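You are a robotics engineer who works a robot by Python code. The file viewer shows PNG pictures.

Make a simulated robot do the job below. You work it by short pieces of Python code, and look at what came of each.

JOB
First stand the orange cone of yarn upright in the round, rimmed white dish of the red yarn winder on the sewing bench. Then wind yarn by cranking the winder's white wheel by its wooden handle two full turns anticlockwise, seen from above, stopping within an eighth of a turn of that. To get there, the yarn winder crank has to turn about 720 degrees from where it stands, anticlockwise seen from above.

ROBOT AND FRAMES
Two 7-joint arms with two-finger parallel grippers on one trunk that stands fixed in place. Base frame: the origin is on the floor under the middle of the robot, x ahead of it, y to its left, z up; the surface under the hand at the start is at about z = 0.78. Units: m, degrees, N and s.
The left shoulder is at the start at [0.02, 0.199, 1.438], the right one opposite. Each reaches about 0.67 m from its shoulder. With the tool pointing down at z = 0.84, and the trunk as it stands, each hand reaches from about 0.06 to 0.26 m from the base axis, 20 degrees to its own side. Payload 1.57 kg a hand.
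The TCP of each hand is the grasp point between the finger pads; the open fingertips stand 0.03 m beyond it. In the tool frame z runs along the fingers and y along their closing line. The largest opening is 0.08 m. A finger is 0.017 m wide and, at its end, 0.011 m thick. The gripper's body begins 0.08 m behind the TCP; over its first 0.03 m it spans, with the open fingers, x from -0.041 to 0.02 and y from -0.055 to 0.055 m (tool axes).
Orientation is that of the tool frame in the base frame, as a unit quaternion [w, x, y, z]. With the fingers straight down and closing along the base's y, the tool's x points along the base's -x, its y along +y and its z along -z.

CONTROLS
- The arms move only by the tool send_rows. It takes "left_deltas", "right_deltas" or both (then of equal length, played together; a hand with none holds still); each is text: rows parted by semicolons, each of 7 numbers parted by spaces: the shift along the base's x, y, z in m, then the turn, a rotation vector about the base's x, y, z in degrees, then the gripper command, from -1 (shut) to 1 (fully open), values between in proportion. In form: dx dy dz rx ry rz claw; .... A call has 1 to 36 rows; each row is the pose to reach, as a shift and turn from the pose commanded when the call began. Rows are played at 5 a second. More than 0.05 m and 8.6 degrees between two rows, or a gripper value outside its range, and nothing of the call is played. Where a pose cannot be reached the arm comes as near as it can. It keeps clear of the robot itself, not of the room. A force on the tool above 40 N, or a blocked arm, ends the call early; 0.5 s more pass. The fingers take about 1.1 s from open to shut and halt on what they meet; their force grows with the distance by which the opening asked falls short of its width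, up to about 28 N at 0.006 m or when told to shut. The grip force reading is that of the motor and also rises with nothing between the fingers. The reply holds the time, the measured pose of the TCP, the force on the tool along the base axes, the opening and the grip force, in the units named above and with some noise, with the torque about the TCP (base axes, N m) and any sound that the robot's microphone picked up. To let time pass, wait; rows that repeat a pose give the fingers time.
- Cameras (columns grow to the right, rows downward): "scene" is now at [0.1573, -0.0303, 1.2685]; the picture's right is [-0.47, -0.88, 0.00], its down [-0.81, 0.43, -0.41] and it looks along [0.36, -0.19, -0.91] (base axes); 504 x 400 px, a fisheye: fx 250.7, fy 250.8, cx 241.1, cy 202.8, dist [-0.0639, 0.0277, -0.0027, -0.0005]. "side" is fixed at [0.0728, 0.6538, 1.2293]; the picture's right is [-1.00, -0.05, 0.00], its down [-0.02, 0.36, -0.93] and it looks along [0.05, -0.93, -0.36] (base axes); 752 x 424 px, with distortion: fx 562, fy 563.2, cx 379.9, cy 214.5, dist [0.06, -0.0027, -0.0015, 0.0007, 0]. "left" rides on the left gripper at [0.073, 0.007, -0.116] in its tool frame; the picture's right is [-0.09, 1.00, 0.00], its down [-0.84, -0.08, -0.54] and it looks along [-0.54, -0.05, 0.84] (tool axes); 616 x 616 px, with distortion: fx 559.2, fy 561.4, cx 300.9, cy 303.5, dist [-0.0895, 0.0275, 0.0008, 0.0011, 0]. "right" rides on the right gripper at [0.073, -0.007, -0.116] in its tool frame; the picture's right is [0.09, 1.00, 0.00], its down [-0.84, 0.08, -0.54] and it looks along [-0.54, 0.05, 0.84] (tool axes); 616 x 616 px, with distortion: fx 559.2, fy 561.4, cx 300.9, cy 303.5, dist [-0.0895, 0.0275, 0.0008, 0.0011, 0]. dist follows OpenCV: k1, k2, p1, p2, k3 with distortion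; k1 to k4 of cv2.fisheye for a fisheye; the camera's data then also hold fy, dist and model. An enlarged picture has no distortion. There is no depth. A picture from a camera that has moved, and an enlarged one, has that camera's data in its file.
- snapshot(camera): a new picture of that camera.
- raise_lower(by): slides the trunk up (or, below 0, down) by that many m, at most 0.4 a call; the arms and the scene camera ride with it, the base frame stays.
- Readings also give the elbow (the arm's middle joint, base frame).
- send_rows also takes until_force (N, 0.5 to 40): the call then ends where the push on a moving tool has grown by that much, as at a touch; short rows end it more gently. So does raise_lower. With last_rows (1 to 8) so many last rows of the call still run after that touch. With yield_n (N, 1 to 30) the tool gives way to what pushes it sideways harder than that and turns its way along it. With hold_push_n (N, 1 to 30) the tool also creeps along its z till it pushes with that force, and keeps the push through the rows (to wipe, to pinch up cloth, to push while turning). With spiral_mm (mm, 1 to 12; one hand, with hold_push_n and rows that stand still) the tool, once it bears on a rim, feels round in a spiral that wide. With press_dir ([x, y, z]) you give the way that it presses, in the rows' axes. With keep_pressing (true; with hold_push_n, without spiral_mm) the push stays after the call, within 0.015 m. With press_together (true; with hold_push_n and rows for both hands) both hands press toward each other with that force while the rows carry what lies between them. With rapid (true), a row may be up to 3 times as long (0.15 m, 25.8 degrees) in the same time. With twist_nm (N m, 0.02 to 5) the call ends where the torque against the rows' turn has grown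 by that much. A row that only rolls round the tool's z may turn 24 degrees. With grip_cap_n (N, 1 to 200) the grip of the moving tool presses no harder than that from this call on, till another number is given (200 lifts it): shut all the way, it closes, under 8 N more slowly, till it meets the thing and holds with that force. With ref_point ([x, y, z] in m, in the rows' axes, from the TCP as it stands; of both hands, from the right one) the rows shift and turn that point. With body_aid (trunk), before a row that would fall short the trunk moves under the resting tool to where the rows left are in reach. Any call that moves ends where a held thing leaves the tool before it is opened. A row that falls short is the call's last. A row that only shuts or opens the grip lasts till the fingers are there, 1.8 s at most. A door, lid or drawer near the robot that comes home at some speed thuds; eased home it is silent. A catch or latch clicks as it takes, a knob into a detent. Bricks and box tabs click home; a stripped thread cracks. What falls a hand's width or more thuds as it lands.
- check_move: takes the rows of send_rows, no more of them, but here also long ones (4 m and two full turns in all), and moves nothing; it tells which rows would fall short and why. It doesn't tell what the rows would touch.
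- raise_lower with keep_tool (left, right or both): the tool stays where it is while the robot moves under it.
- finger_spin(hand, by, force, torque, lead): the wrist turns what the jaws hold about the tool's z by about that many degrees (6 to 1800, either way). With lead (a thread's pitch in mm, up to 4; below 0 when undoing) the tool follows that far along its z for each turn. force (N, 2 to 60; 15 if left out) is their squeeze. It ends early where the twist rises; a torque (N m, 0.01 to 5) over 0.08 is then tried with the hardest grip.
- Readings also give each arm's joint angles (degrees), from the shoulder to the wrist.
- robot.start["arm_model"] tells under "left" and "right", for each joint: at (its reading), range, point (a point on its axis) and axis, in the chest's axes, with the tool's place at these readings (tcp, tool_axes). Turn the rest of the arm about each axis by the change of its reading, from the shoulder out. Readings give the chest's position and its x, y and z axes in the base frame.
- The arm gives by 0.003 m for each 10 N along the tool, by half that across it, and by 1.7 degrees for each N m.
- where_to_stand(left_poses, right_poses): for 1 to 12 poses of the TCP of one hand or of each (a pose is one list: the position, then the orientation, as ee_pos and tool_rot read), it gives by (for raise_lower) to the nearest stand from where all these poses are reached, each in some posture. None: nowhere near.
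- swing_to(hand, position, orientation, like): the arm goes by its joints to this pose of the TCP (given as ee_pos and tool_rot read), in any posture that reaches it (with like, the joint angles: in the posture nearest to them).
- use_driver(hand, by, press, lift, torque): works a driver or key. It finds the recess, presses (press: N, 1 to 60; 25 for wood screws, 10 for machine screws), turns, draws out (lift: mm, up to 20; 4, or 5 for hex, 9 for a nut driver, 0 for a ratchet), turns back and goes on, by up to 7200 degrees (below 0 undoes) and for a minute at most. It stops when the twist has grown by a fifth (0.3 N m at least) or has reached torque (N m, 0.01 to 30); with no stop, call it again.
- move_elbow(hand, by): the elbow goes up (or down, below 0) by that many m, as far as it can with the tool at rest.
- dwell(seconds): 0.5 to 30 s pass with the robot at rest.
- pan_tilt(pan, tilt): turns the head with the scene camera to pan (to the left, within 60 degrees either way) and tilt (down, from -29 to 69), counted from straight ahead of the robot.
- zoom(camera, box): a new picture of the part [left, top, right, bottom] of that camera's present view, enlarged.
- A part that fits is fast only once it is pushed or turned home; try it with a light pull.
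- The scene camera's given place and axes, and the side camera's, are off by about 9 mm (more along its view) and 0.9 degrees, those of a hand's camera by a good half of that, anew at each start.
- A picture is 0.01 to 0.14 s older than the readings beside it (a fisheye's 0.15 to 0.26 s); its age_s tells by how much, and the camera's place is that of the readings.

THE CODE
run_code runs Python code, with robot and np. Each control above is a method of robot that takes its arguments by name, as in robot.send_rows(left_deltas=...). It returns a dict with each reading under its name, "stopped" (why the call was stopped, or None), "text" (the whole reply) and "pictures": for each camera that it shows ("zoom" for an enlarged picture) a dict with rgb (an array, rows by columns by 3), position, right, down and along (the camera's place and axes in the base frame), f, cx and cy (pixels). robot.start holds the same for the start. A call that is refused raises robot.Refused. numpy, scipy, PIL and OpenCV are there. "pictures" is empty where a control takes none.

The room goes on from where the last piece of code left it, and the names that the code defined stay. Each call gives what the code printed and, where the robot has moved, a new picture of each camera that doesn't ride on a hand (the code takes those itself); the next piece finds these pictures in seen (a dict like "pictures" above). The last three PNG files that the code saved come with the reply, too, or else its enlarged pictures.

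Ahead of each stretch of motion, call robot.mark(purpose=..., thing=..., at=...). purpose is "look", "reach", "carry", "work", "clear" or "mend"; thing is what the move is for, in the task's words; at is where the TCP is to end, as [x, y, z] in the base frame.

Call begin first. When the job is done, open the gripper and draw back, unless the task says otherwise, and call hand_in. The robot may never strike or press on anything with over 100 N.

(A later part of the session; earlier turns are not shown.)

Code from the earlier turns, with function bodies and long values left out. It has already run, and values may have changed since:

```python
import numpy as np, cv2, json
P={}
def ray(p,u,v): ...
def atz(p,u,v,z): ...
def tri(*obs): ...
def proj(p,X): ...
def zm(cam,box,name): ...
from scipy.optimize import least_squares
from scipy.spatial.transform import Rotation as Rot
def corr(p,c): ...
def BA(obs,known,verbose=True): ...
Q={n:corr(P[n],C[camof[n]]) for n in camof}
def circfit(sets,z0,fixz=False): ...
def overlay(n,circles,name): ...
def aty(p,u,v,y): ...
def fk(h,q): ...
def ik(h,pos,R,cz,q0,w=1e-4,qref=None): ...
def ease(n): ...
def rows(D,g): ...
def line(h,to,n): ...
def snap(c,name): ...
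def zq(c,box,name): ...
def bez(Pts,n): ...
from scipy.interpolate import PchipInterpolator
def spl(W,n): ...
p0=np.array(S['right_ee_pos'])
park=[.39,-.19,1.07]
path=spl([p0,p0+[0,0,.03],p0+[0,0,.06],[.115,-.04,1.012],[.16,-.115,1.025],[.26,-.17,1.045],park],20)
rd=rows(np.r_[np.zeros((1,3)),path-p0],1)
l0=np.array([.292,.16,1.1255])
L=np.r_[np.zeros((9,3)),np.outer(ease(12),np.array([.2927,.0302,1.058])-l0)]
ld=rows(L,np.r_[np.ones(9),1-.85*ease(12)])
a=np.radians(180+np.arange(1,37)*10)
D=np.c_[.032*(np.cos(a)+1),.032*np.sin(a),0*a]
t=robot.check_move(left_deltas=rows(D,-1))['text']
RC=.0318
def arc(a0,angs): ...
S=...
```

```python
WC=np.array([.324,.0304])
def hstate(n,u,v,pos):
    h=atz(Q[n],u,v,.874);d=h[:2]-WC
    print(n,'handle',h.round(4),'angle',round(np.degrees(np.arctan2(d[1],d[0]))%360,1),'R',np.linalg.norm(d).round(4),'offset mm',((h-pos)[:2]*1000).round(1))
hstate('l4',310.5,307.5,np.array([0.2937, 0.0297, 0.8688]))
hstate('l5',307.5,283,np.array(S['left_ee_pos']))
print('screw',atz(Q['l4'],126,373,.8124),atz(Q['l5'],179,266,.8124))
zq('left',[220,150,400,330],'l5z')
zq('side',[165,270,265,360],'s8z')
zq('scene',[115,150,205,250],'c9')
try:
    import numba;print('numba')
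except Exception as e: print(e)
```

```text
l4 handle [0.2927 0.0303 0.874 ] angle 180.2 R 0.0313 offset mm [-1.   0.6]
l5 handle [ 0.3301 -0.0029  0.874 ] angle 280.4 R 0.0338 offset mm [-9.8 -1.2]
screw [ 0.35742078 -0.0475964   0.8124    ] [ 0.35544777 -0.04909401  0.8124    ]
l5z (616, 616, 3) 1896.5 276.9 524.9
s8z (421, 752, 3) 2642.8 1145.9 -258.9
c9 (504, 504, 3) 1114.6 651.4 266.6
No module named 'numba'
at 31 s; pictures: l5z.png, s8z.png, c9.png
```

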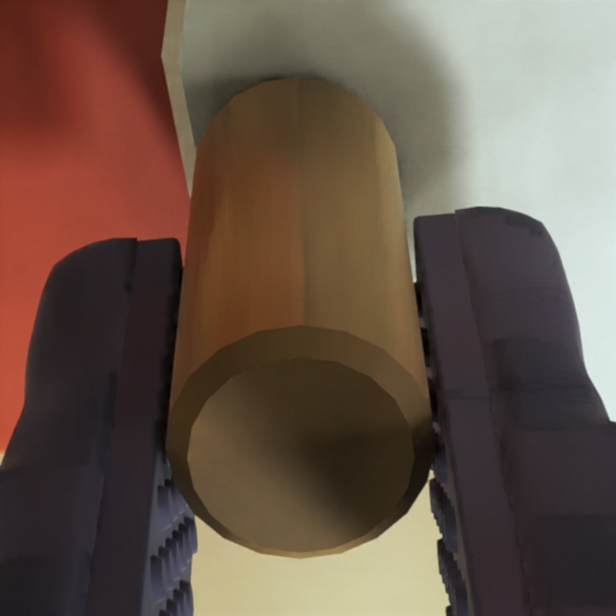

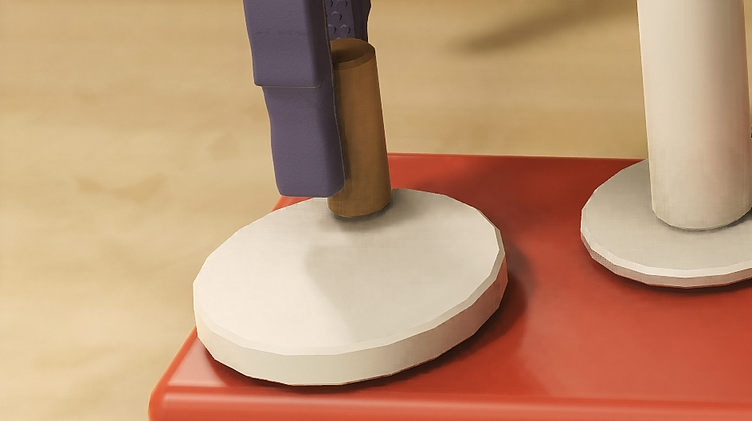

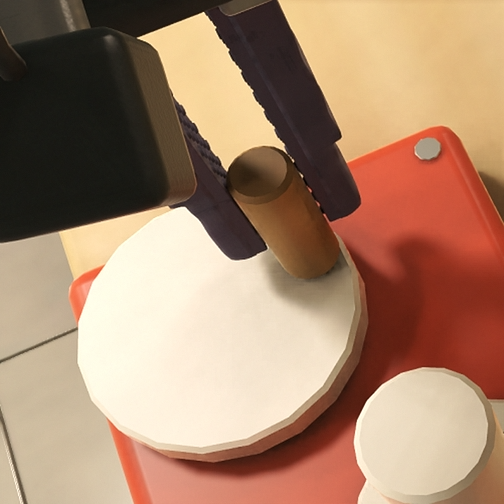

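```python
import time
print(tri((Q['c9'],261,173),(Q['s8z'],348,50)),atz(Q['c9'],261,173,.874),atz(Q['c9'],427.5,149,.8124))
def samp(n,rng,err=.6):
    return dict(mu=rng.uniform(.5,1.3,n),tau=rng.uniform(3,30,n),k=rng.uniform(3,6,n),back=rng.random(n)<.5,
      ox=rng.normal(0,err,n),oy=rng.normal(0,err,n),dr=rng.normal(-.3,err*.7,n))
def sim(E,D,pr,N=8,a0=180,a1=540,log=False):
    # E,D: (n,6) knots at 180,210..330, odd over a half turn; mm
    n=len(pr['mu']);R=32.;r=9.;kt=2.5;b=12.;dt=1e-3
    Ek=np.c_[E,-E,E[:,:1]];Dk=np.c_[D,-D,D[:,:1]]
    th=np.full(n,np.radians(a0));fp=np.zeros(n);fm=np.zeros(n);eo=None;tho=th.copy()
    me=np.zeros(n);mf=np.zeros(n);L=[]
    Fm=np.where(pr['back'],2*N+3,200)
    for i,a in enumerate(np.arange(np.radians(a0),np.radians(a1),dt)):
        u=((np.degrees(a)-180)%360)/30;j=int(u);f=u-j
        xh=(R+pr['dr'])*np.cos(a)-(Ek[:,j]*(1-f)+Ek[:,j+1]*f)+pr['ox']
        yh=(R+pr['dr'])*np.sin(a)+(Dk[:,j]*(1-f)+Dk[:,j+1]*f)+pr['oy']
        c,s=np.cos(th),np.sin(th);e=R*c-xh;F=np.clip(pr['k']*(R*s-yh),-Fm,Fm)
        Np=np.maximum(np.maximum(N+F/2,0),F);Nm=Np-F
        if eo is None: eo=e
        fp=np.clip(fp-kt*(e-eo-r*(th-tho)),-pr['mu']*Np,pr['mu']*Np);fm=np.clip(fm-kt*(e-eo+r*(th-tho)),-pr['mu']*Nm,pr['mu']*Nm)
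        T=-F*R*c-R*s*(fp+fm)-r*fp+r*fm
        eo=e;tho=th;th=th+dt*np.sign(T)*np.maximum(abs(T)-pr['tau'],0)/b
        me=np.maximum(me,abs(e));mf=np.maximum(mf,np.hypot(F,fp+fm))
        if log and i%175==0: L.append((np.degrees(a),np.degrees(th),e,F))
    return me,mf,np.degrees(th),e,F,L
rng=np.random.default_rng(0);pr=samp(400,rng);Z=np.zeros((400,6))
t0=time.time();me,mf,th,e,F,_=sim(Z,Z,pr,a1=300);pc=lambda x:np.percentile(x,[2,16,50,84,98]).round(1)
print('as run',pc(th),pc(e),pc(F),time.time()-t0)
me,mf,th,e,F,_=sim(Z,Z,pr);print('circle',pc(me),pc(mf),pc(th))
m=np.r_[[6,6,6,2,-2.5,-6],[0,0,0,1,1,0]].astype(float);sd=np.r_[np.full(6,2.),np.full(6,1.)]
for it in range(14):
    K=48;M=60;cand=m+sd*rng.normal(size=(K,12));cand[0]=m
    p1=samp(M,rng);pp={k:np.tile(v,K) for k,v in p1.items()};cc=np.repeat(cand,M,0)
    me,mf,th,e,F,_=sim(cc[:,:6],cc[:,6:],pp,N=5,a1=380)
    cost=((me/8.5)**4+(mf/20)**2+((th-380)/15)**2).reshape(K,M).mean(1)
    el=cand[np.argsort(cost)[:9]];m=el.mean(0);sd=.6*sd+.4*el.std(0)
print(m.round(1),time.time()-t0)
me,mf,th,e,F,L=sim(Z+m[:6],Z+m[6:],pr,N=5,log=True);print('opt',pc(me),pc(mf),pc(th))
for a,t_,e,F in L[:20]: print(round(a),pc(t_),pc(e),pc(F))
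```

```text
(array([ 0.3294, -0.0021,  0.874 ]), [0.0004, 0.0004]) [ 0.32888978 -0.00211454  0.874     ] [ 0.35525103 -0.04745279  0.8124    ]
as run [274.3 276.9 280.7 284.5 289.2] [-13.5 -11.8  -9.9  -7.7  -4.9] [-28.2 -19.2 -17.3 -11.7  -5.7] 0.17212390899658203
circle [ 7.4  9.6 11.5 13.6 18.4] [21.5 24.  31.1 59.2 66.2] [175.7 177.7 536.6 538.9 540. ]
[ 5.8 -0.1  7.   0.6 -1.7 -5.6 -0.5  0.  -1.3  1.2  0.3  0.5] 11.213483095169067
opt [5.8 6.3 7.1 7.9 9.1] [ 7.8  9.8 14.1 18.4 22.9] [536.9 538.2 539.4 540.7 541.7]
180 [179.6 180.  180.2 180.6 181.1] [4.1 4.8 5.6 6.2 7. ] [-3.6 -0.6  2.2  4.8  7.6]
190 [187.9 189.  190.2 191.2 192. ] [2.1 2.8 3.6 4.3 5.1] [0.4 0.7 1.  1.3 1.7]
200 [198.2 199.3 200.5 201.4 202.1] [0.2 0.9 1.7 2.4 3.1] [-1.4 -1.  -0.5  0.   0.4]
210 [208.5 209.6 210.8 211.7 212.4] [-1.7 -1.  -0.2  0.6  1.4] [-3.5 -2.8 -1.9 -1.2 -0.5]
220 [216.2 217.2 218.8 220.3 221.6] [-0.1  0.6  1.6  2.6  3.5] [2.5 3.  3.5 3.9 4.1]
230 [225.5 227.  228.9 230.6 232. ] [1.8 2.9 3.9 5.1 6.1] [3.9 4.4 4.8 5.2 5.5]
240 [234.8 236.4 238.6 240.6 242.4] [3.5 4.8 6.1 7.3 8.5] [5.  5.6 6.4 7.2 7.8]
250 [245.3 247.2 249.9 252.2 254.2] [1.6 3.  4.6 6.1 7.3] [-1.4 -0.4  1.   2.2  3.3]
260 [254.8 256.9 259.8 262.3 264.8] [-0.9  0.7  2.4  4.   5.5] [-7.4 -5.3 -2.8 -0.6  1.2]
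270 [265.1 267.3 270.2 272.8 275.2] [-2.6 -1.2  0.6  2.2  3.7] [-13.4 -10.5  -6.4  -3.1  -0.4]
280 [274.7 276.7 279.6 282.2 284.3] [-3.5 -2.2 -0.6  1.   2.4] [-13.5 -10.2  -5.2  -1.2   2.4]
290 [284.1 286.1 288.7 291.  293. ] [-4.4 -3.1 -1.8 -0.3  0.9] [-14.  -10.5  -5.   -0.3   4.1]
300 [293.5 295.4 297.6 299.7 301.4] [-5.2 -4.  -2.8 -1.7 -0.6] [-14.8 -11.2  -5.4  -0.5   4.2]
310 [303.8 305.8 307.8 309.5 310.8] [-6.  -4.8 -4.  -3.1 -2.2] [-15.4 -12.2  -6.4  -1.7   2.9]
320 [314.4 316.3 318.3 319.5 320.5] [-6.7 -5.7 -5.  -4.2 -3.5] [-14.4 -12.1  -6.6  -2.6   1.5]
330 [325.4 327.3 328.9 330.  331.4] [-7.3 -6.6 -5.8 -5.  -4.2] [-13.  -10.4  -5.8  -3.4   0.1]
340 [334.4 337.6 339.1 340.6 341.9] [-7.1 -6.5 -5.7 -4.8 -4. ] [-13.   -7.9  -5.3  -3.5  -2.7]
350 [347.1 348.3 349.7 351.  352.2] [-6.9 -6.3 -5.4 -4.7 -3.9] [-6.5 -5.7 -4.3 -3.1 -2.5]
360 [357.7 358.8 359.9 361.2 362.3] [-6.8 -6.1 -5.4 -4.6 -3.7] [-4.8 -4.3 -3.5 -2.7 -2.2]
371 [367.9 368.9 370.  371.2 372.3] [-4.9 -4.2 -3.3 -2.5 -1.7] [-3.2 -2.8 -2.4 -1.8 -1.4]
at 31 s; pictures: none, as the robot has not moved
```

```python
def ff(c,a):
    B=np.array([np.cos(a),np.sin(a),np.cos(3*a),np.sin(3*a)])
    return c[...,:4]@B,c[...,4:]@B
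def samp2(n,rng):
    p=samp(n,rng,.8);p['k']=rng.uniform(1.5,6,n);p['db']=rng.uniform(0,1.2,n);return p
def sim2(cf,pr,N=6,a0=160,a1=540,log=False):
    n=len(pr['mu']);R=32.;r=9.;kt=2.;b=12.;dt=1e-3
    th=np.full(n,np.radians(a0));fp=np.zeros(n);fm=np.zeros(n);eo=None;tho=th.copy()
    me=np.zeros(n);mf=np.zeros(n);L=[];Fm=np.where(pr['back'],2*N+3,200)
    for i,a in enumerate(np.arange(np.radians(a0),np.radians(a1),dt)):
        E,D=ff(cf,a)
        xh=(R+pr['dr'])*np.cos(a)-E+pr['ox'];yh=(R+pr['dr'])*np.sin(a)+D+pr['oy']
        c,s=np.cos(th),np.sin(th);e=R*c-xh;d=R*s-yh;d=np.sign(d)*np.maximum(abs(d)-pr['db'],0)
        F=np.clip(pr['k']*d,-Fm,Fm);Np=np.maximum(np.maximum(N+F/2,0),F);Nm=Np-F
        if eo is None: eo=e
        fp=np.clip(fp-kt*(e-eo-r*(th-tho)),-pr['mu']*Np,pr['mu']*Np);fm=np.clip(fm-kt*(e-eo+r*(th-tho)),-pr['mu']*Nm,pr['mu']*Nm)
        T=-F*R*c-R*s*(fp+fm)-r*fp+r*fm
        eo=e;tho=th;th=th+dt*np.sign(T)*np.maximum(abs(T)-pr['tau'],0)/b
        me=np.maximum(me,abs(e));mf=np.maximum(mf,np.hypot(F,fp+fm))
        if log and i%262==0: L.append((np.degrees(a),np.degrees(th),e,F))
    return me,mf,np.degrees(th),e,F,L
m=np.array([-7,-2,0,0,0,-1,0,0.]);sd=np.array([2,2,.8,.8,1,1,.5,.5])
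for it in range(18):
    K=40;M=100;cand=m+sd*rng.normal(size=(K,8));cand[0]=m;cand[:,4]=0
    p1=samp2(M,rng);pp={k:np.tile(v,K) for k,v in p1.items()};cc=np.repeat(cand,M,0)
    me,mf,th,e,F,_=sim2(cc,pp,a1=380)
    cost=((me/13)**4+(mf/15)**2+((th-380)/20)**2).reshape(K,M).mean(1)+.03*(cand[:,[2,3,6,7]]**2).sum(1)
    el=cand[np.argsort(cost)[:8]];m=el.mean(0);sd=.65*sd+.35*el.std(0)
CF=m.round(1);print(CF)
pr=samp2(1000,rng);me,mf,th,e,F,L=sim2(CF,pr,log=True);print('opt',pc(me),me.max(),pc(mf),pc(th),th.min())
for a,t_,e,F in L[:14]: print(round(a),pc(t_),pc(e),pc(F))
r=robot.snapshot(camera='left');print(r['text']);print(r['pictures']['left']['position'],P['l5']['position'],P['l4']['position'])
```

```text
[-9.  -3.7  0.5  0.5  0.   0.4 -0.3  0.8]
opt [ 8.1  8.8  9.5 10.4 12.2] 19.01458560046844 [ 4.5  6.8 10.1 14.2 20.5] [531.3 534.1 536.3 538.1 539.9] 529.244246936534
160 [158.9 159.5 160.  160.  160.1] [5.2 6.1 7.  8.  9. ] [-8.7 -4.1 -0.7  0.   1.3]
175 [169.  170.5 172.  173.4 175. ] [ 6.3  7.2  8.1  9.1 10.2] [1.2 1.7 2.2 2.6 3. ]
190 [183.3 185.5 187.5 189.3 191.1] [ 6.3  7.2  8.2  9.3 10.3] [2.4 2.9 3.5 3.9 4.2]
205 [199.1 201.4 203.6 205.5 207.6] [ 6.3  7.3  8.4  9.5 10.8] [2.2 2.6 3.1 3.5 3.9]
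220 [213.7 216.2 218.8 221.2 223.7] [ 5.7  7.   8.3  9.7 11.3] [2.2 2.6 2.9 3.2 3.5]
235 [226.5 229.3 232.3 235.7 239.1] [ 3.8  5.4  7.1  8.9 11. ] [2.2 2.5 2.9 3.2 3.3]
250 [239.4 242.  245.1 248.8 253.5] [0.9 2.7 4.5 6.6 9.4] [0.  0.2 1.3 2.4 3.4]
265 [253.9 256.5 259.5 262.8 267.7] [-1.8  0.   1.9  3.9  6.8] [-4.6 -1.3  0.   0.1  3.3]
280 [268.6 271.5 274.8 278.4 283. ] [-4.6 -2.6 -0.7  1.4  4.1] [-11.6  -6.   -1.7   0.    4.2]
295 [284.8 287.8 290.9 294.2 297.9] [-6.2 -4.6 -2.9 -1.1  1. ] [-14.7  -7.8  -2.3   0.    7.1]
310 [300.6 303.5 306.4 309.2 311. ] [-8.  -6.5 -5.2 -3.9 -2.8] [-13.1  -7.1  -1.9   1.    7.7]
325 [315.3 318.2 320.7 323.  324.3] [-9.4 -8.2 -7.2 -6.2 -5.2] [-11.4  -6.9  -2.6   0.4   5.3]
340 [329.5 332.5 335.1 336.9 338.5] [-10.3  -9.2  -8.3  -7.3  -6.2] [-10.3  -7.1  -4.3  -1.    1.3]
355 [345.3 348.7 350.8 352.7 354.3] [-10.4  -9.3  -8.3  -7.4  -6.2] [-7.3 -5.8 -4.3 -3.1 -1.7]
taken
[0.2669 0.0043 0.9836] [0.2669 0.0043 0.9836] [0.2213 0.0371 0.9848]
at 31 s; pictures: none, as the robot has not moved
```

```python
robot.mark(purpose='mend',thing="grip on the wooden handle of the winder's crank",at=[.329,.0015,.866])
S=robot.send_rows(left_deltas="0 0 0 0 0 0 -0.1");print(S['text'])
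snap('left','l6');print(P['l6']['position'])
overlay('l6',[(.324,.0304,.824,.042),(.3305,-.0012,.874,.0085),(.3572,-.0473,.8124,.004)],'l6o.png')
```

```text
time: 32.3
left_ee_pos: [0.3405, 0.0005, 0.8678]
left_tool_rot: [-0.002, -0.002, 1.0, 0.0]
left_wrist_force: [1.0, -0.1, -0.5]
left_mean force: [-0.24, -0.84, 0.14]
left_wrist_torque: [0.0, 0.0, 0.03]
left_width: 0.0358
left_grasp_force: 0.0
left_joint angles: [48.2, -2.5, -72.8, 54.5, 45.9, -79.5, 54.9]
left_elbow: [0.2043, 0.1628, 1.1398]
right_ee_pos: [0.3912, -0.1899, 0.8824]
right_tool_rot: [0.001, 0.0, 1.0, 0.0]
right_wrist_force: [0.4, -0.1, -0.8]
right_mean force: [-0.23, -0.05, 0.19]
right_wrist_torque: [-0.04, 0.02, 0.0]
right_width: 0.0799
right_grasp_force: 0.1
right_joint angles: [38.1, 17.6, -36.4, 63.0, 33.8, -88.6, 21.6]
right_elbow: [0.1801, -0.253, 1.1205]
left joints allow a turn about the tool's z of: [230.0, -130.0]
trunk travel left (down, up): [-0.664, 0.576]
chest position: [-0.0003, -0.0002, 1.2888]
chest axes: [[1.0, 0.0, 0.0], [0.0, 1.0, 0.0], [0.0, 0.0, 1.0]]
head pan, tilt: [-27.8, 65.8]
[0.2668 0.0066 0.9839]
at 32 s; pictures: scene, side, l6.png, l6o.png
```

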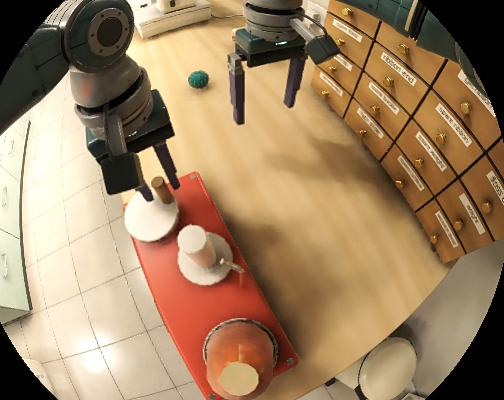

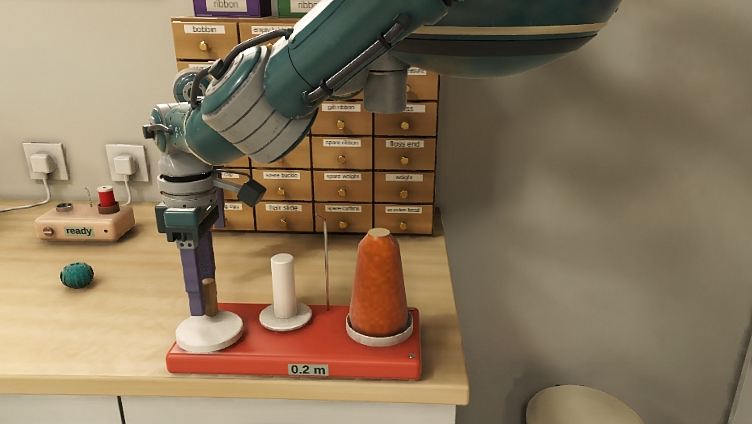

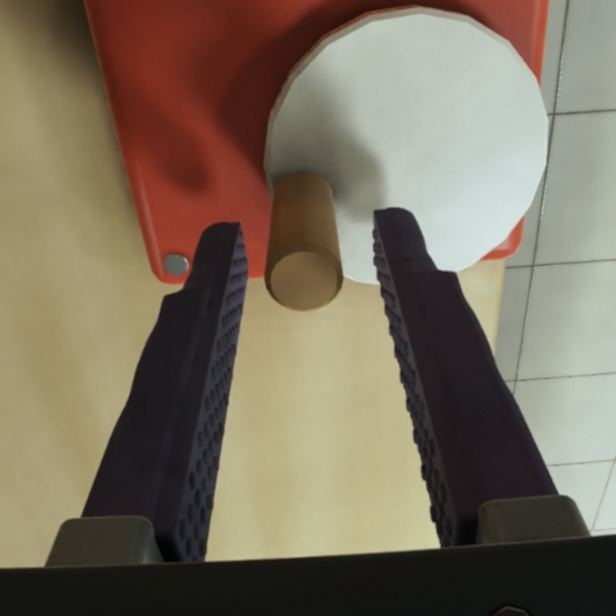

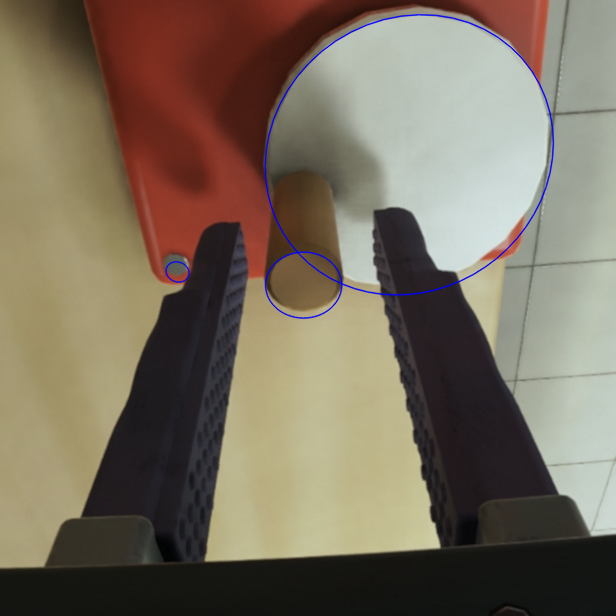

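```python
PSI=np.radians(-60);U=np.array([np.cos(PSI),np.sin(PSI),0]);V=np.array([-np.sin(PSI),np.cos(PSI),0])
def crank(adeg):
    a=np.radians(np.atleast_1d(adeg).astype(float));E,D=ff(CF,a)
    return np.array([WC[0],WC[1],.864])+np.outer(32*np.cos(a)-E-3.6,U)/1000+np.outer(32*np.sin(a)+D,V)/1000
dR=Rot.from_euler('z',-60,degrees=True)*Rot.from_euler('y',-25,degrees=True);rv=np.degrees(dR.as_rotvec())
cur=np.array([.3412,.0012,.868]);sh=crank(343)[0]-cur;print(crank(343),sh,rv)
chk=np.c_[crank(343+np.arange(0,361,20))-cur,np.tile(rv,(19,1))]
t=robot.check_move(left_deltas=rows(chk,-.1))['text'];print(t)
if 'every row is in reach' in t:
    robot.mark(purpose='mend',thing="grip on the wooden handle of the winder's crank",at=crank(343)[0].tolist())
    S=robot.send_rows(left_deltas=rows(np.outer(ease(13),np.r_[sh,rv]),-.1));print(S['text'])
    snap('left','l7');overlay('l7',[(.324,.0304,.824,.042),(.3305,-.0012,.874,.0085),(.3572,-.0473,.8124,.004)],'l7o.png')
    zq('scene',[115,140,225,250],'c10')
```

```text
[[ 0.33239467 -0.0047067   0.864     ]] [-0.00880533 -0.0059067  -0.004     ] [-13.08202059 -22.65872434 -59.00918154]
every row is in reach
time: 35.3
left_ee_pos: [0.3318, -0.0029, 0.8635]
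left_tool_rot: [0.187, 0.489, 0.845, -0.108]
left_wrist_force: [0.1, 0.2, 0.2]
left_wrist_torque: [0.0, 0.0, 0.02]
left_width: 0.0358
left_grasp_force: 0.0
left_joint angles: [44.4, 20.4, -83.6, 83.8, 44.8, -51.4, 7.6]
left_elbow: [0.1821, 0.2596, 1.1246]
right_ee_pos: [0.3913, -0.1898, 0.8824]
right_tool_rot: [0.001, 0.0, 1.0, 0.0]
right_wrist_force: [1.0, 0.0, -0.3]
right_wrist_torque: [0.04, 0.03, 0.03]
right_width: 0.0799
right_grasp_force: 0.0
right_joint angles: [38.1, 17.6, -36.4, 63.0, 33.8, -88.6, 21.6]
right_elbow: [0.1801, -0.253, 1.1205]
left joints allow a turn about the tool's z of: [240.0, -210.0]
trunk travel left (down, up): [-0.664, 0.576]
chest position: [-0.0003, -0.0002, 1.2888]
chest axes: [[1.0, 0.0, 0.0], [0.0, 1.0, 0.0], [0.0, 0.0, 1.0]]
head pan, tilt: [-27.8, 65.8]
c10 (504, 504, 3) 983.8 567.2 288.3
at 35 s; pictures: scene, side, l7.png, l7o.png, c10.png
```

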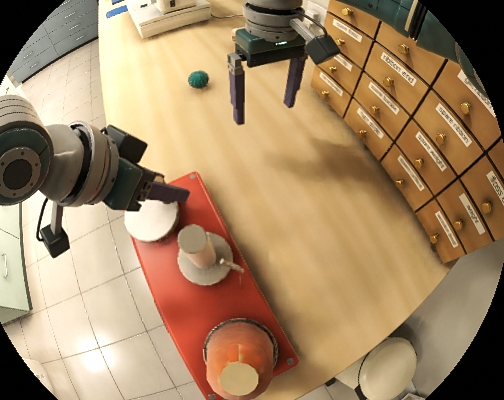

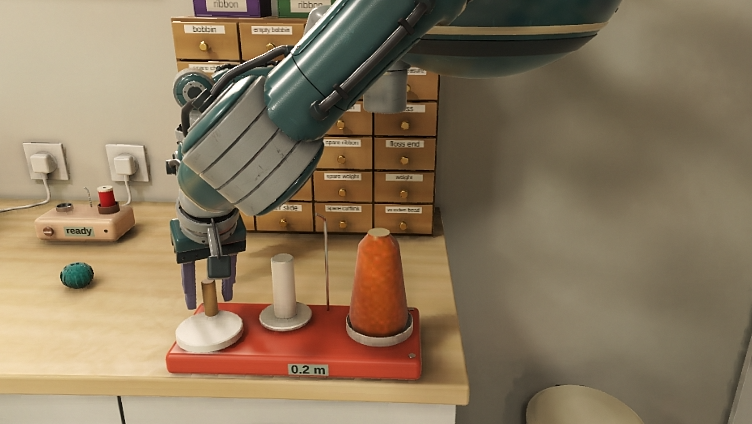

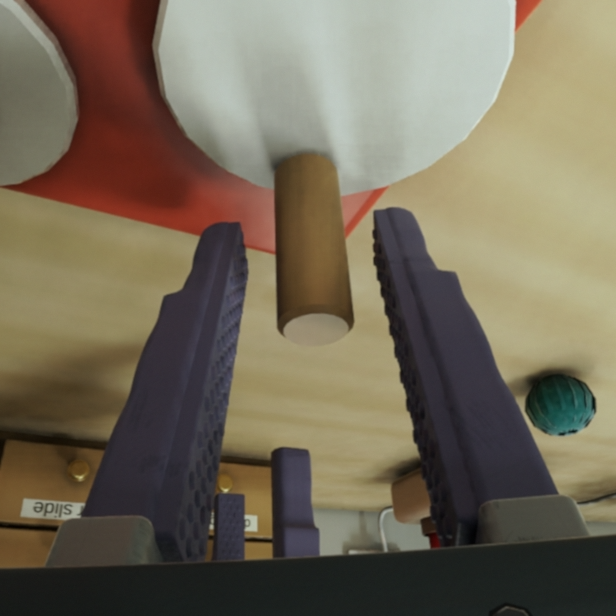

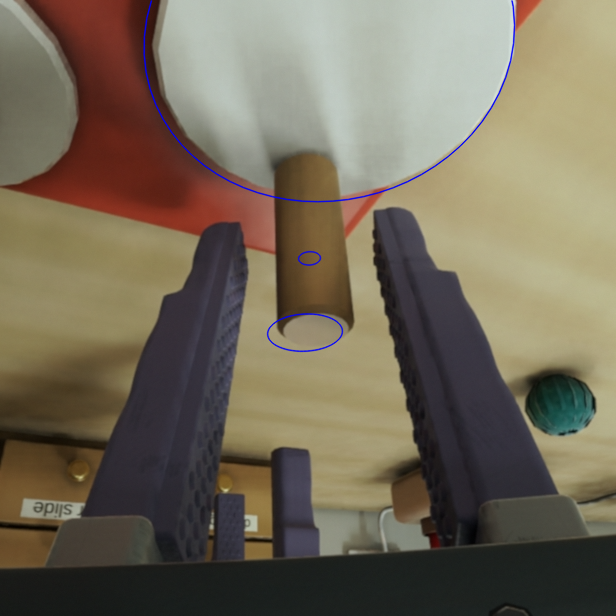

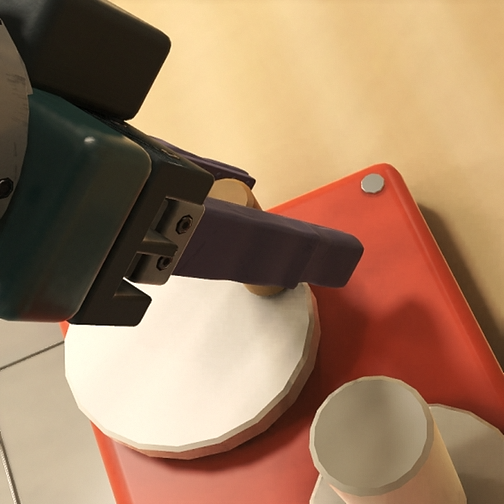

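```python
tcp=np.array(S['left_ee_pos'])
pts=[(160,45),(188,135),(228,175),(275,191),(345,194),(387,185),(430,167),(470,134),(499,92),(513,45),(165,10)]
def res(x): return [np.linalg.norm(atz(Q['l7'],u,v,x[2])[:2]-x[:2])-.0418 for u,v in pts]+[(x[2]-.824)*.3]
s=least_squares(res,[.324,.03,.824]);w=s.x;print(w.round(4),np.round(s.fun,4))
h=atz(Q['l7'],315.5,329.5,w[2]+.05);print(h.round(4))
print('wheel rel hand',((w-tcp)@U*1000).round(1),((w-tcp)@V*1000).round(1),'handle rel hand',((h-tcp)@U*1000).round(1),((h-tcp)@V*1000).round(1))
d=np.r_[WC,0]-crank(343)[0];print('planned',(d@U*1000).round(1),(d@V*1000).round(1))
d=np.r_[WC,0]-tcp;print('by reading',(d@U*1000).round(1),(d@V*1000).round(1))
print(np.degrees(np.arctan2(*(h-w)[1::-1]))%360,np.linalg.norm((h-w)[:2]))
```

```text
[0.3268 0.0291 0.8202] [-0.0005 -0.0002  0.0012  0.0001 -0.0007 -0.0006  0.0001 -0.      0.
  0.     -0.0004 -0.0011]
[ 0.3352 -0.0046  0.8702]
wheel rel hand -30.2 11.7 handle rel hand 3.2 2.1
planned -34.6 10.3
by reading -32.7 9.9
283.96685463859546 0.0346880596129634
at 35 s; pictures: none, as the robot has not moved
```

```python
S=robot.send_rows(left_deltas="0 0 0 0 0 0 -1",grip_cap_n=6)
print(S['left_ee_pos'],S['left_width'],S['left_grasp_force'],S['left_wrist_force'],S['left_wrist_torque'])
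def prof(a0,a1,n):
    w=np.ones(n);w[[0,-1]]=.35;w[[1,-2]]=.7;return a0+(a1-a0)*np.cumsum(w)/w.sum()
if .012<S['left_width']<.021:
    A=prof(343,545,24);D=crank(A)-crank(343)+np.outer(np.minimum(1,np.arange(1,25)/5),U*.001)
    robot.mark(purpose='work',thing='yarn winder crank',at=crank(545)[0].tolist())
    S=robot.send_rows(left_deltas=rows(D,-1),until_force=25);print(S['text'],crank(545))
    snap('left','l8');zq('side',[160,200,460,390],'s9');zq('scene',[105,150,235,280],'c11')
```

```text
[0.3319, -0.0028, 0.8635] 0.018 5.2 [0.1, 0.3, 0.6] [-0.04, 0.0, -0.03]
time: 44.0
left_ee_pos: [0.3013, 0.0689, 0.8643]
left_tool_rot: [0.188, 0.488, 0.846, -0.107]
left_wrist_force: [3.4, -1.2, -0.4]
left_wrist_torque: [-0.12, 0.02, 0.06]
left_width: 0.0179
left_grasp_force: 5.8
left_joint angles: [40.5, 38.0, -83.6, 99.6, 43.4, -48.5, 7.7]
left_elbow: [0.1524, 0.3293, 1.1363]
right_ee_pos: [0.3915, -0.1902, 0.8821]
right_tool_rot: [0.001, 0.0, 1.0, 0.0]
right_wrist_force: [-0.3, -0.2, 0.6]
right_wrist_torque: [-0.03, 0.01, 0.0]
right_width: 0.0799
right_grasp_force: 0.0
right_joint angles: [38.1, 17.6, -36.4, 63.1, 33.8, -88.6, 21.6]
right_elbow: [0.1787, -0.2572, 1.1207]
left joints allow a turn about the tool's z of: [250.0, -230.0]
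trunk travel left (down, up): [-0.664, 0.576]
chest position: [0.0, -0.0003, 1.2885]
chest axes: [[1.0, 0.0, 0.0005], [0.0, 1.0, -0.0002], [-0.0005, 0.0002, 1.0]]
head pan, tilt: [-27.8, 65.8] [[0.29954907 0.067268   0.864     ]]
s9 (421, 752, 3) 1253.1 529.9 32.1
c11 (504, 504, 3) 812.1 523.6 202.6
at 44 s; pictures: scene, side, l8.png, s9.png, c11.png
```

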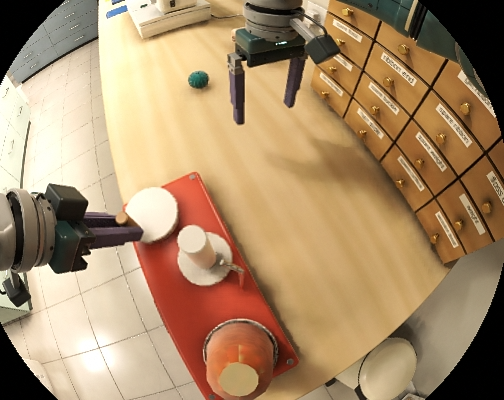

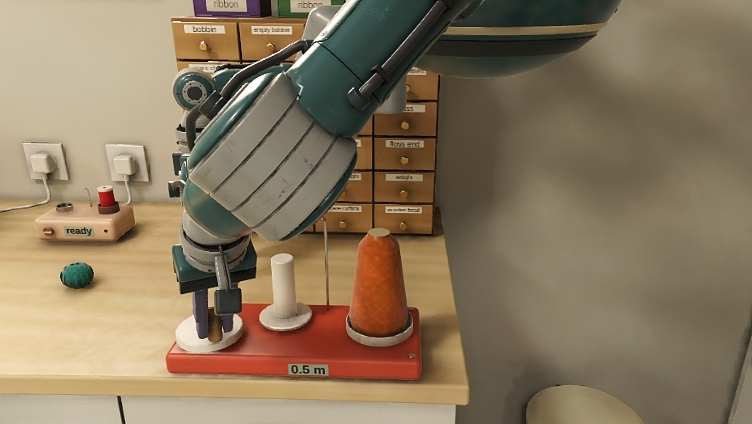

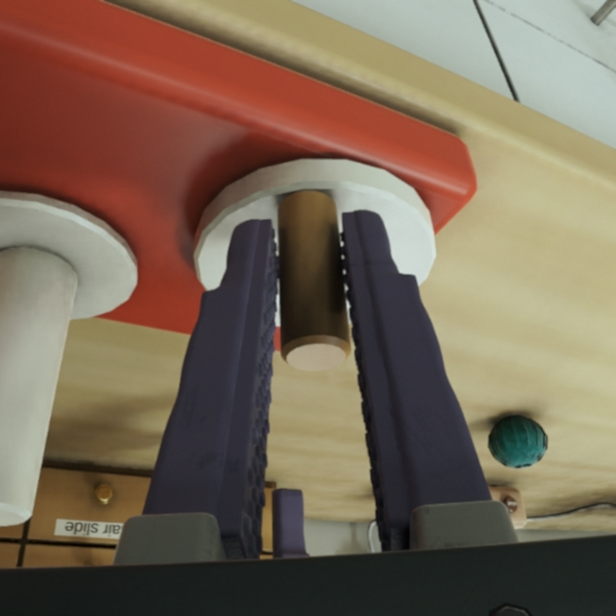

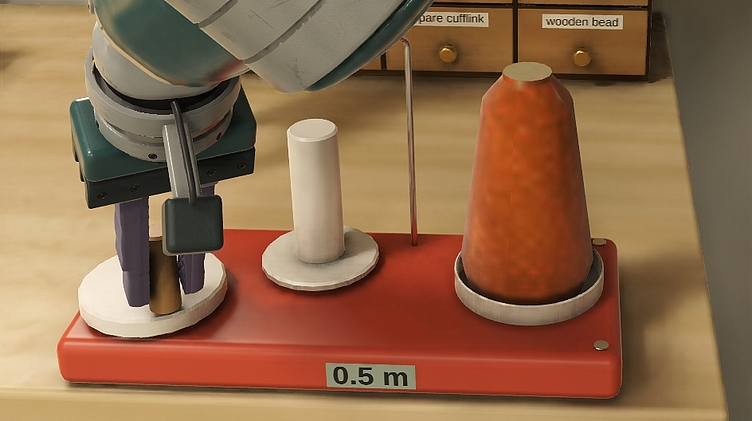

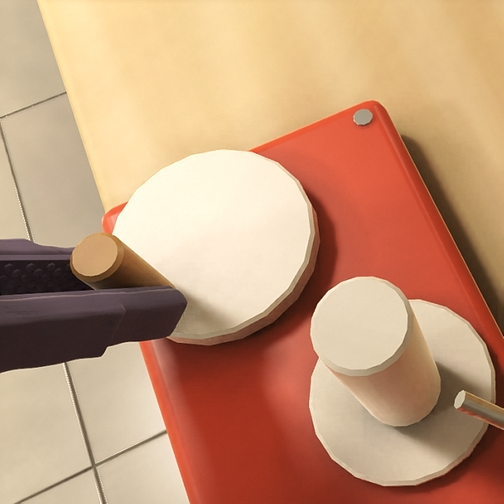

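```python
hstate('c11',96,254.5,np.array(S['left_ee_pos']))
A=prof(545,963,36);D=crank(A)-crank(545)
robot.mark(purpose='work',thing='yarn winder crank',at=crank(963)[0].tolist())
S=robot.send_rows(left_deltas=rows(D,-1),until_force=25);print(S['text'],crank(963))
snap('left','l9');zq('side',[160,200,460,390],'s10');zq('scene',[105,150,235,280],'c12')
```

```text
c11 handle [0.3077 0.0567 0.874 ] angle 121.8 R 0.0309 offset mm [  6.4 -12.2]
time: 55.4
left_ee_pos: [0.2858, 0.0413, 0.8641]
left_tool_rot: [0.185, 0.488, 0.846, -0.108]
left_wrist_force: [-1.1, 2.2, 1.1]
left_wrist_torque: [0.05, 0.03, 0.04]
left_width: 0.0178
left_grasp_force: 5.0
left_joint angles: [37.5, 33.6, -82.0, 101.3, 37.7, -53.3, 12.0]
left_elbow: [0.1517, 0.3121, 1.1245]
right_ee_pos: [0.3903, -0.1897, 0.8816]
right_tool_rot: [0.001, 0.0, 1.0, 0.0]
right_wrist_force: [0.1, 0.7, 0.2]
right_wrist_torque: [0.01, 0.0, -0.01]
right_width: 0.0799
right_grasp_force: 0.1
right_joint angles: [38.1, 17.6, -36.4, 63.2, 33.8, -88.7, 21.6]
right_elbow: [0.1779, -0.2588, 1.1155]
left joints allow a turn about the tool's z of: [250.0, -220.0]
trunk travel left (down, up): [-0.664, 0.576]
chest position: [-0.0002, 0.0001, 1.2887]
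chest axes: [[1.0, 0.0, -0.0002], [0.0, 1.0, 0.0005], [0.0002, -0.0005, 1.0]]
head pan, tilt: [-27.8, 65.8] [[0.28580962 0.03846813 0.864     ]]
s10 (421, 752, 3) 1253.1 529.9 32.1
c12 (504, 504, 3) 812.1 523.6 202.6
at 55 s; pictures: scene, side, l9.png, s10.png, c12.png
```

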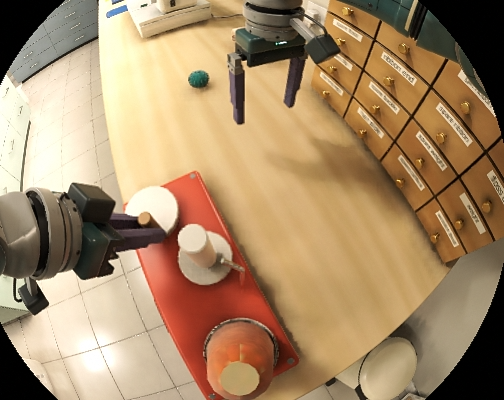

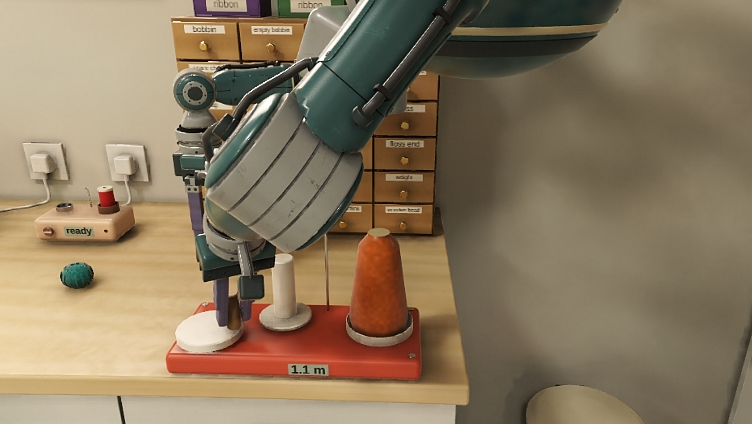

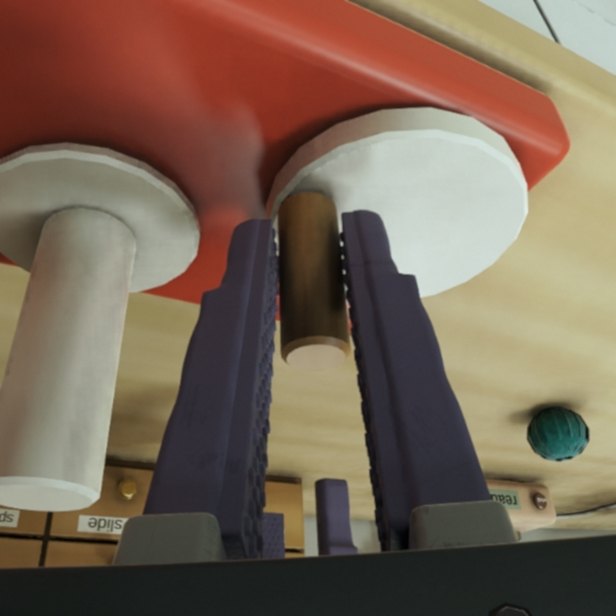

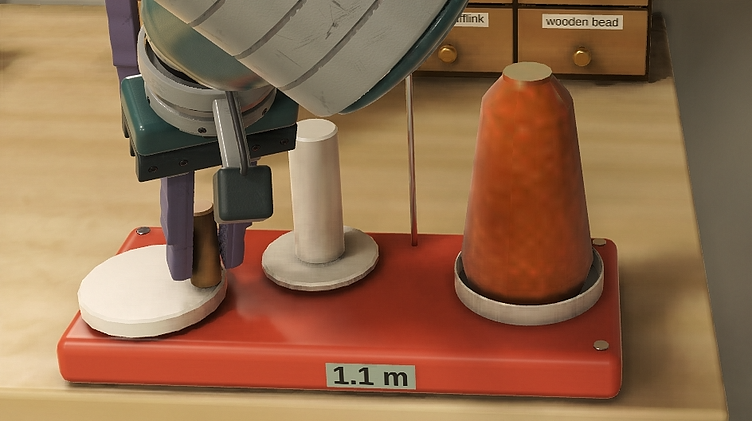

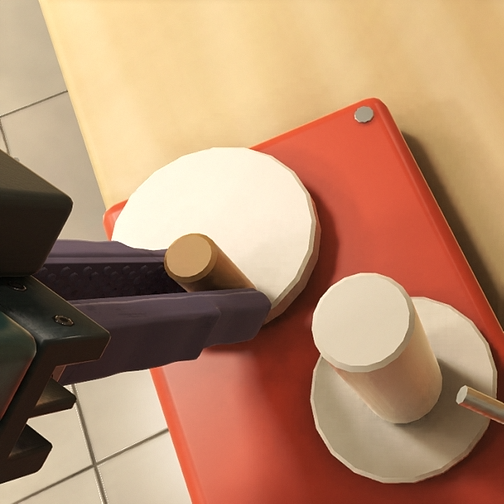

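```python
hstate('c12',188,255,np.array(S['left_ee_pos']))
robot.mark(purpose='clear',thing='yarn winder crank',at=[.286,.04,1.014])
S=robot.send_rows(left_deltas="0 0 0 0 0 0 0.2");print(S['left_width'],S['stopped'])
assert S['left_width']>.035
S=robot.raise_lower(by=.15);print(S['text'])
snap('left','l10');overlay('l10',[(.324,.0304,.824,.042),(.2925,.0302,.874,.0085)],'l10.png')
zq('side',[160,200,460,390],'s11');zq('scene',[145,200,295,390],'c13')
```

```text
c12 handle [0.2923 0.0298 0.874 ] angle 181.0 R 0.0317 offset mm [  6.5 -11.5]
0.0476 None
time: 58.7
left_ee_pos: [0.2862, 0.0393, 1.0145]
left_tool_rot: [0.185, 0.488, 0.846, -0.108]
left_wrist_force: [0.3, -0.2, 1.2]
left_wrist_torque: [0.0, 0.04, 0.02]
left_width: 0.0476
left_grasp_force: 0.0
left_joint angles: [38.6, 33.4, -83.5, 101.0, 37.8, -52.7, 13.1]
left_elbow: [0.1571, 0.3098, 1.2712]
right_ee_pos: [0.389, -0.1896, 1.0319]
right_tool_rot: [0.0, 0.0, 1.0, 0.0]
right_wrist_force: [0.4, -0.6, 0.1]
right_wrist_torque: [0.01, -0.01, 0.01]
right_width: 0.0799
right_grasp_force: 0.1
right_joint angles: [38.0, 17.7, -36.6, 63.2, 33.9, -88.6, 21.7]
right_elbow: [0.1803, -0.2567, 1.2681]
trunk travel left (down, up): [-0.814, 0.426]
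chest position: [0.0007, -0.0004, 1.438]
chest axes: [[1.0, 0.0, 0.0], [0.0, 1.0, 0.0], [0.0, 0.0, 1.0]]
head pan, tilt: [-27.8, 65.8]
s11 (421, 752, 3) 1253.1 529.9 32.1
c13 (504, 504, 3) 474.1 312.0 5.5
at 59 s; pictures: scene, side, l10.png, s11.png, c13.png
```

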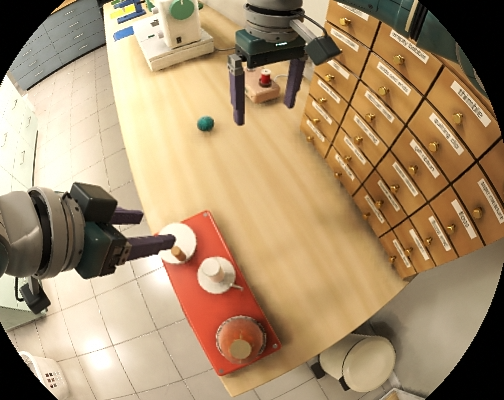

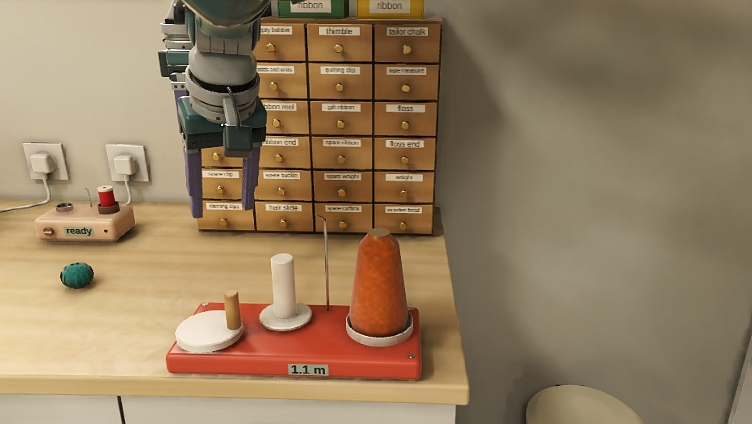

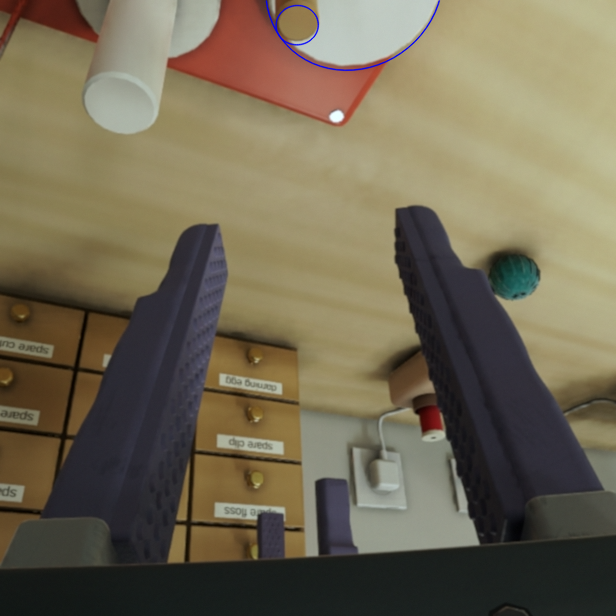

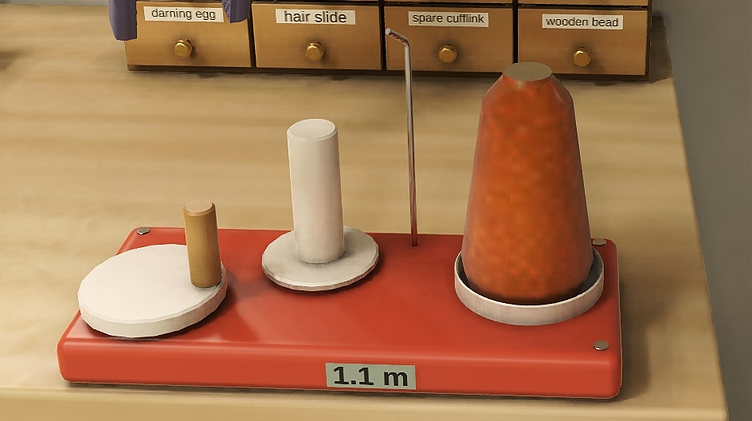

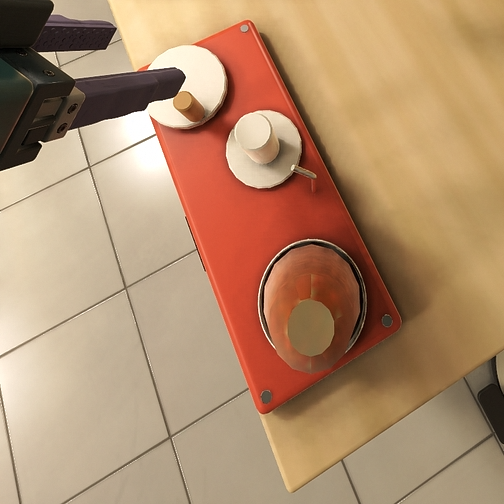

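Request:
hand_in()

```text
Handed in.
```

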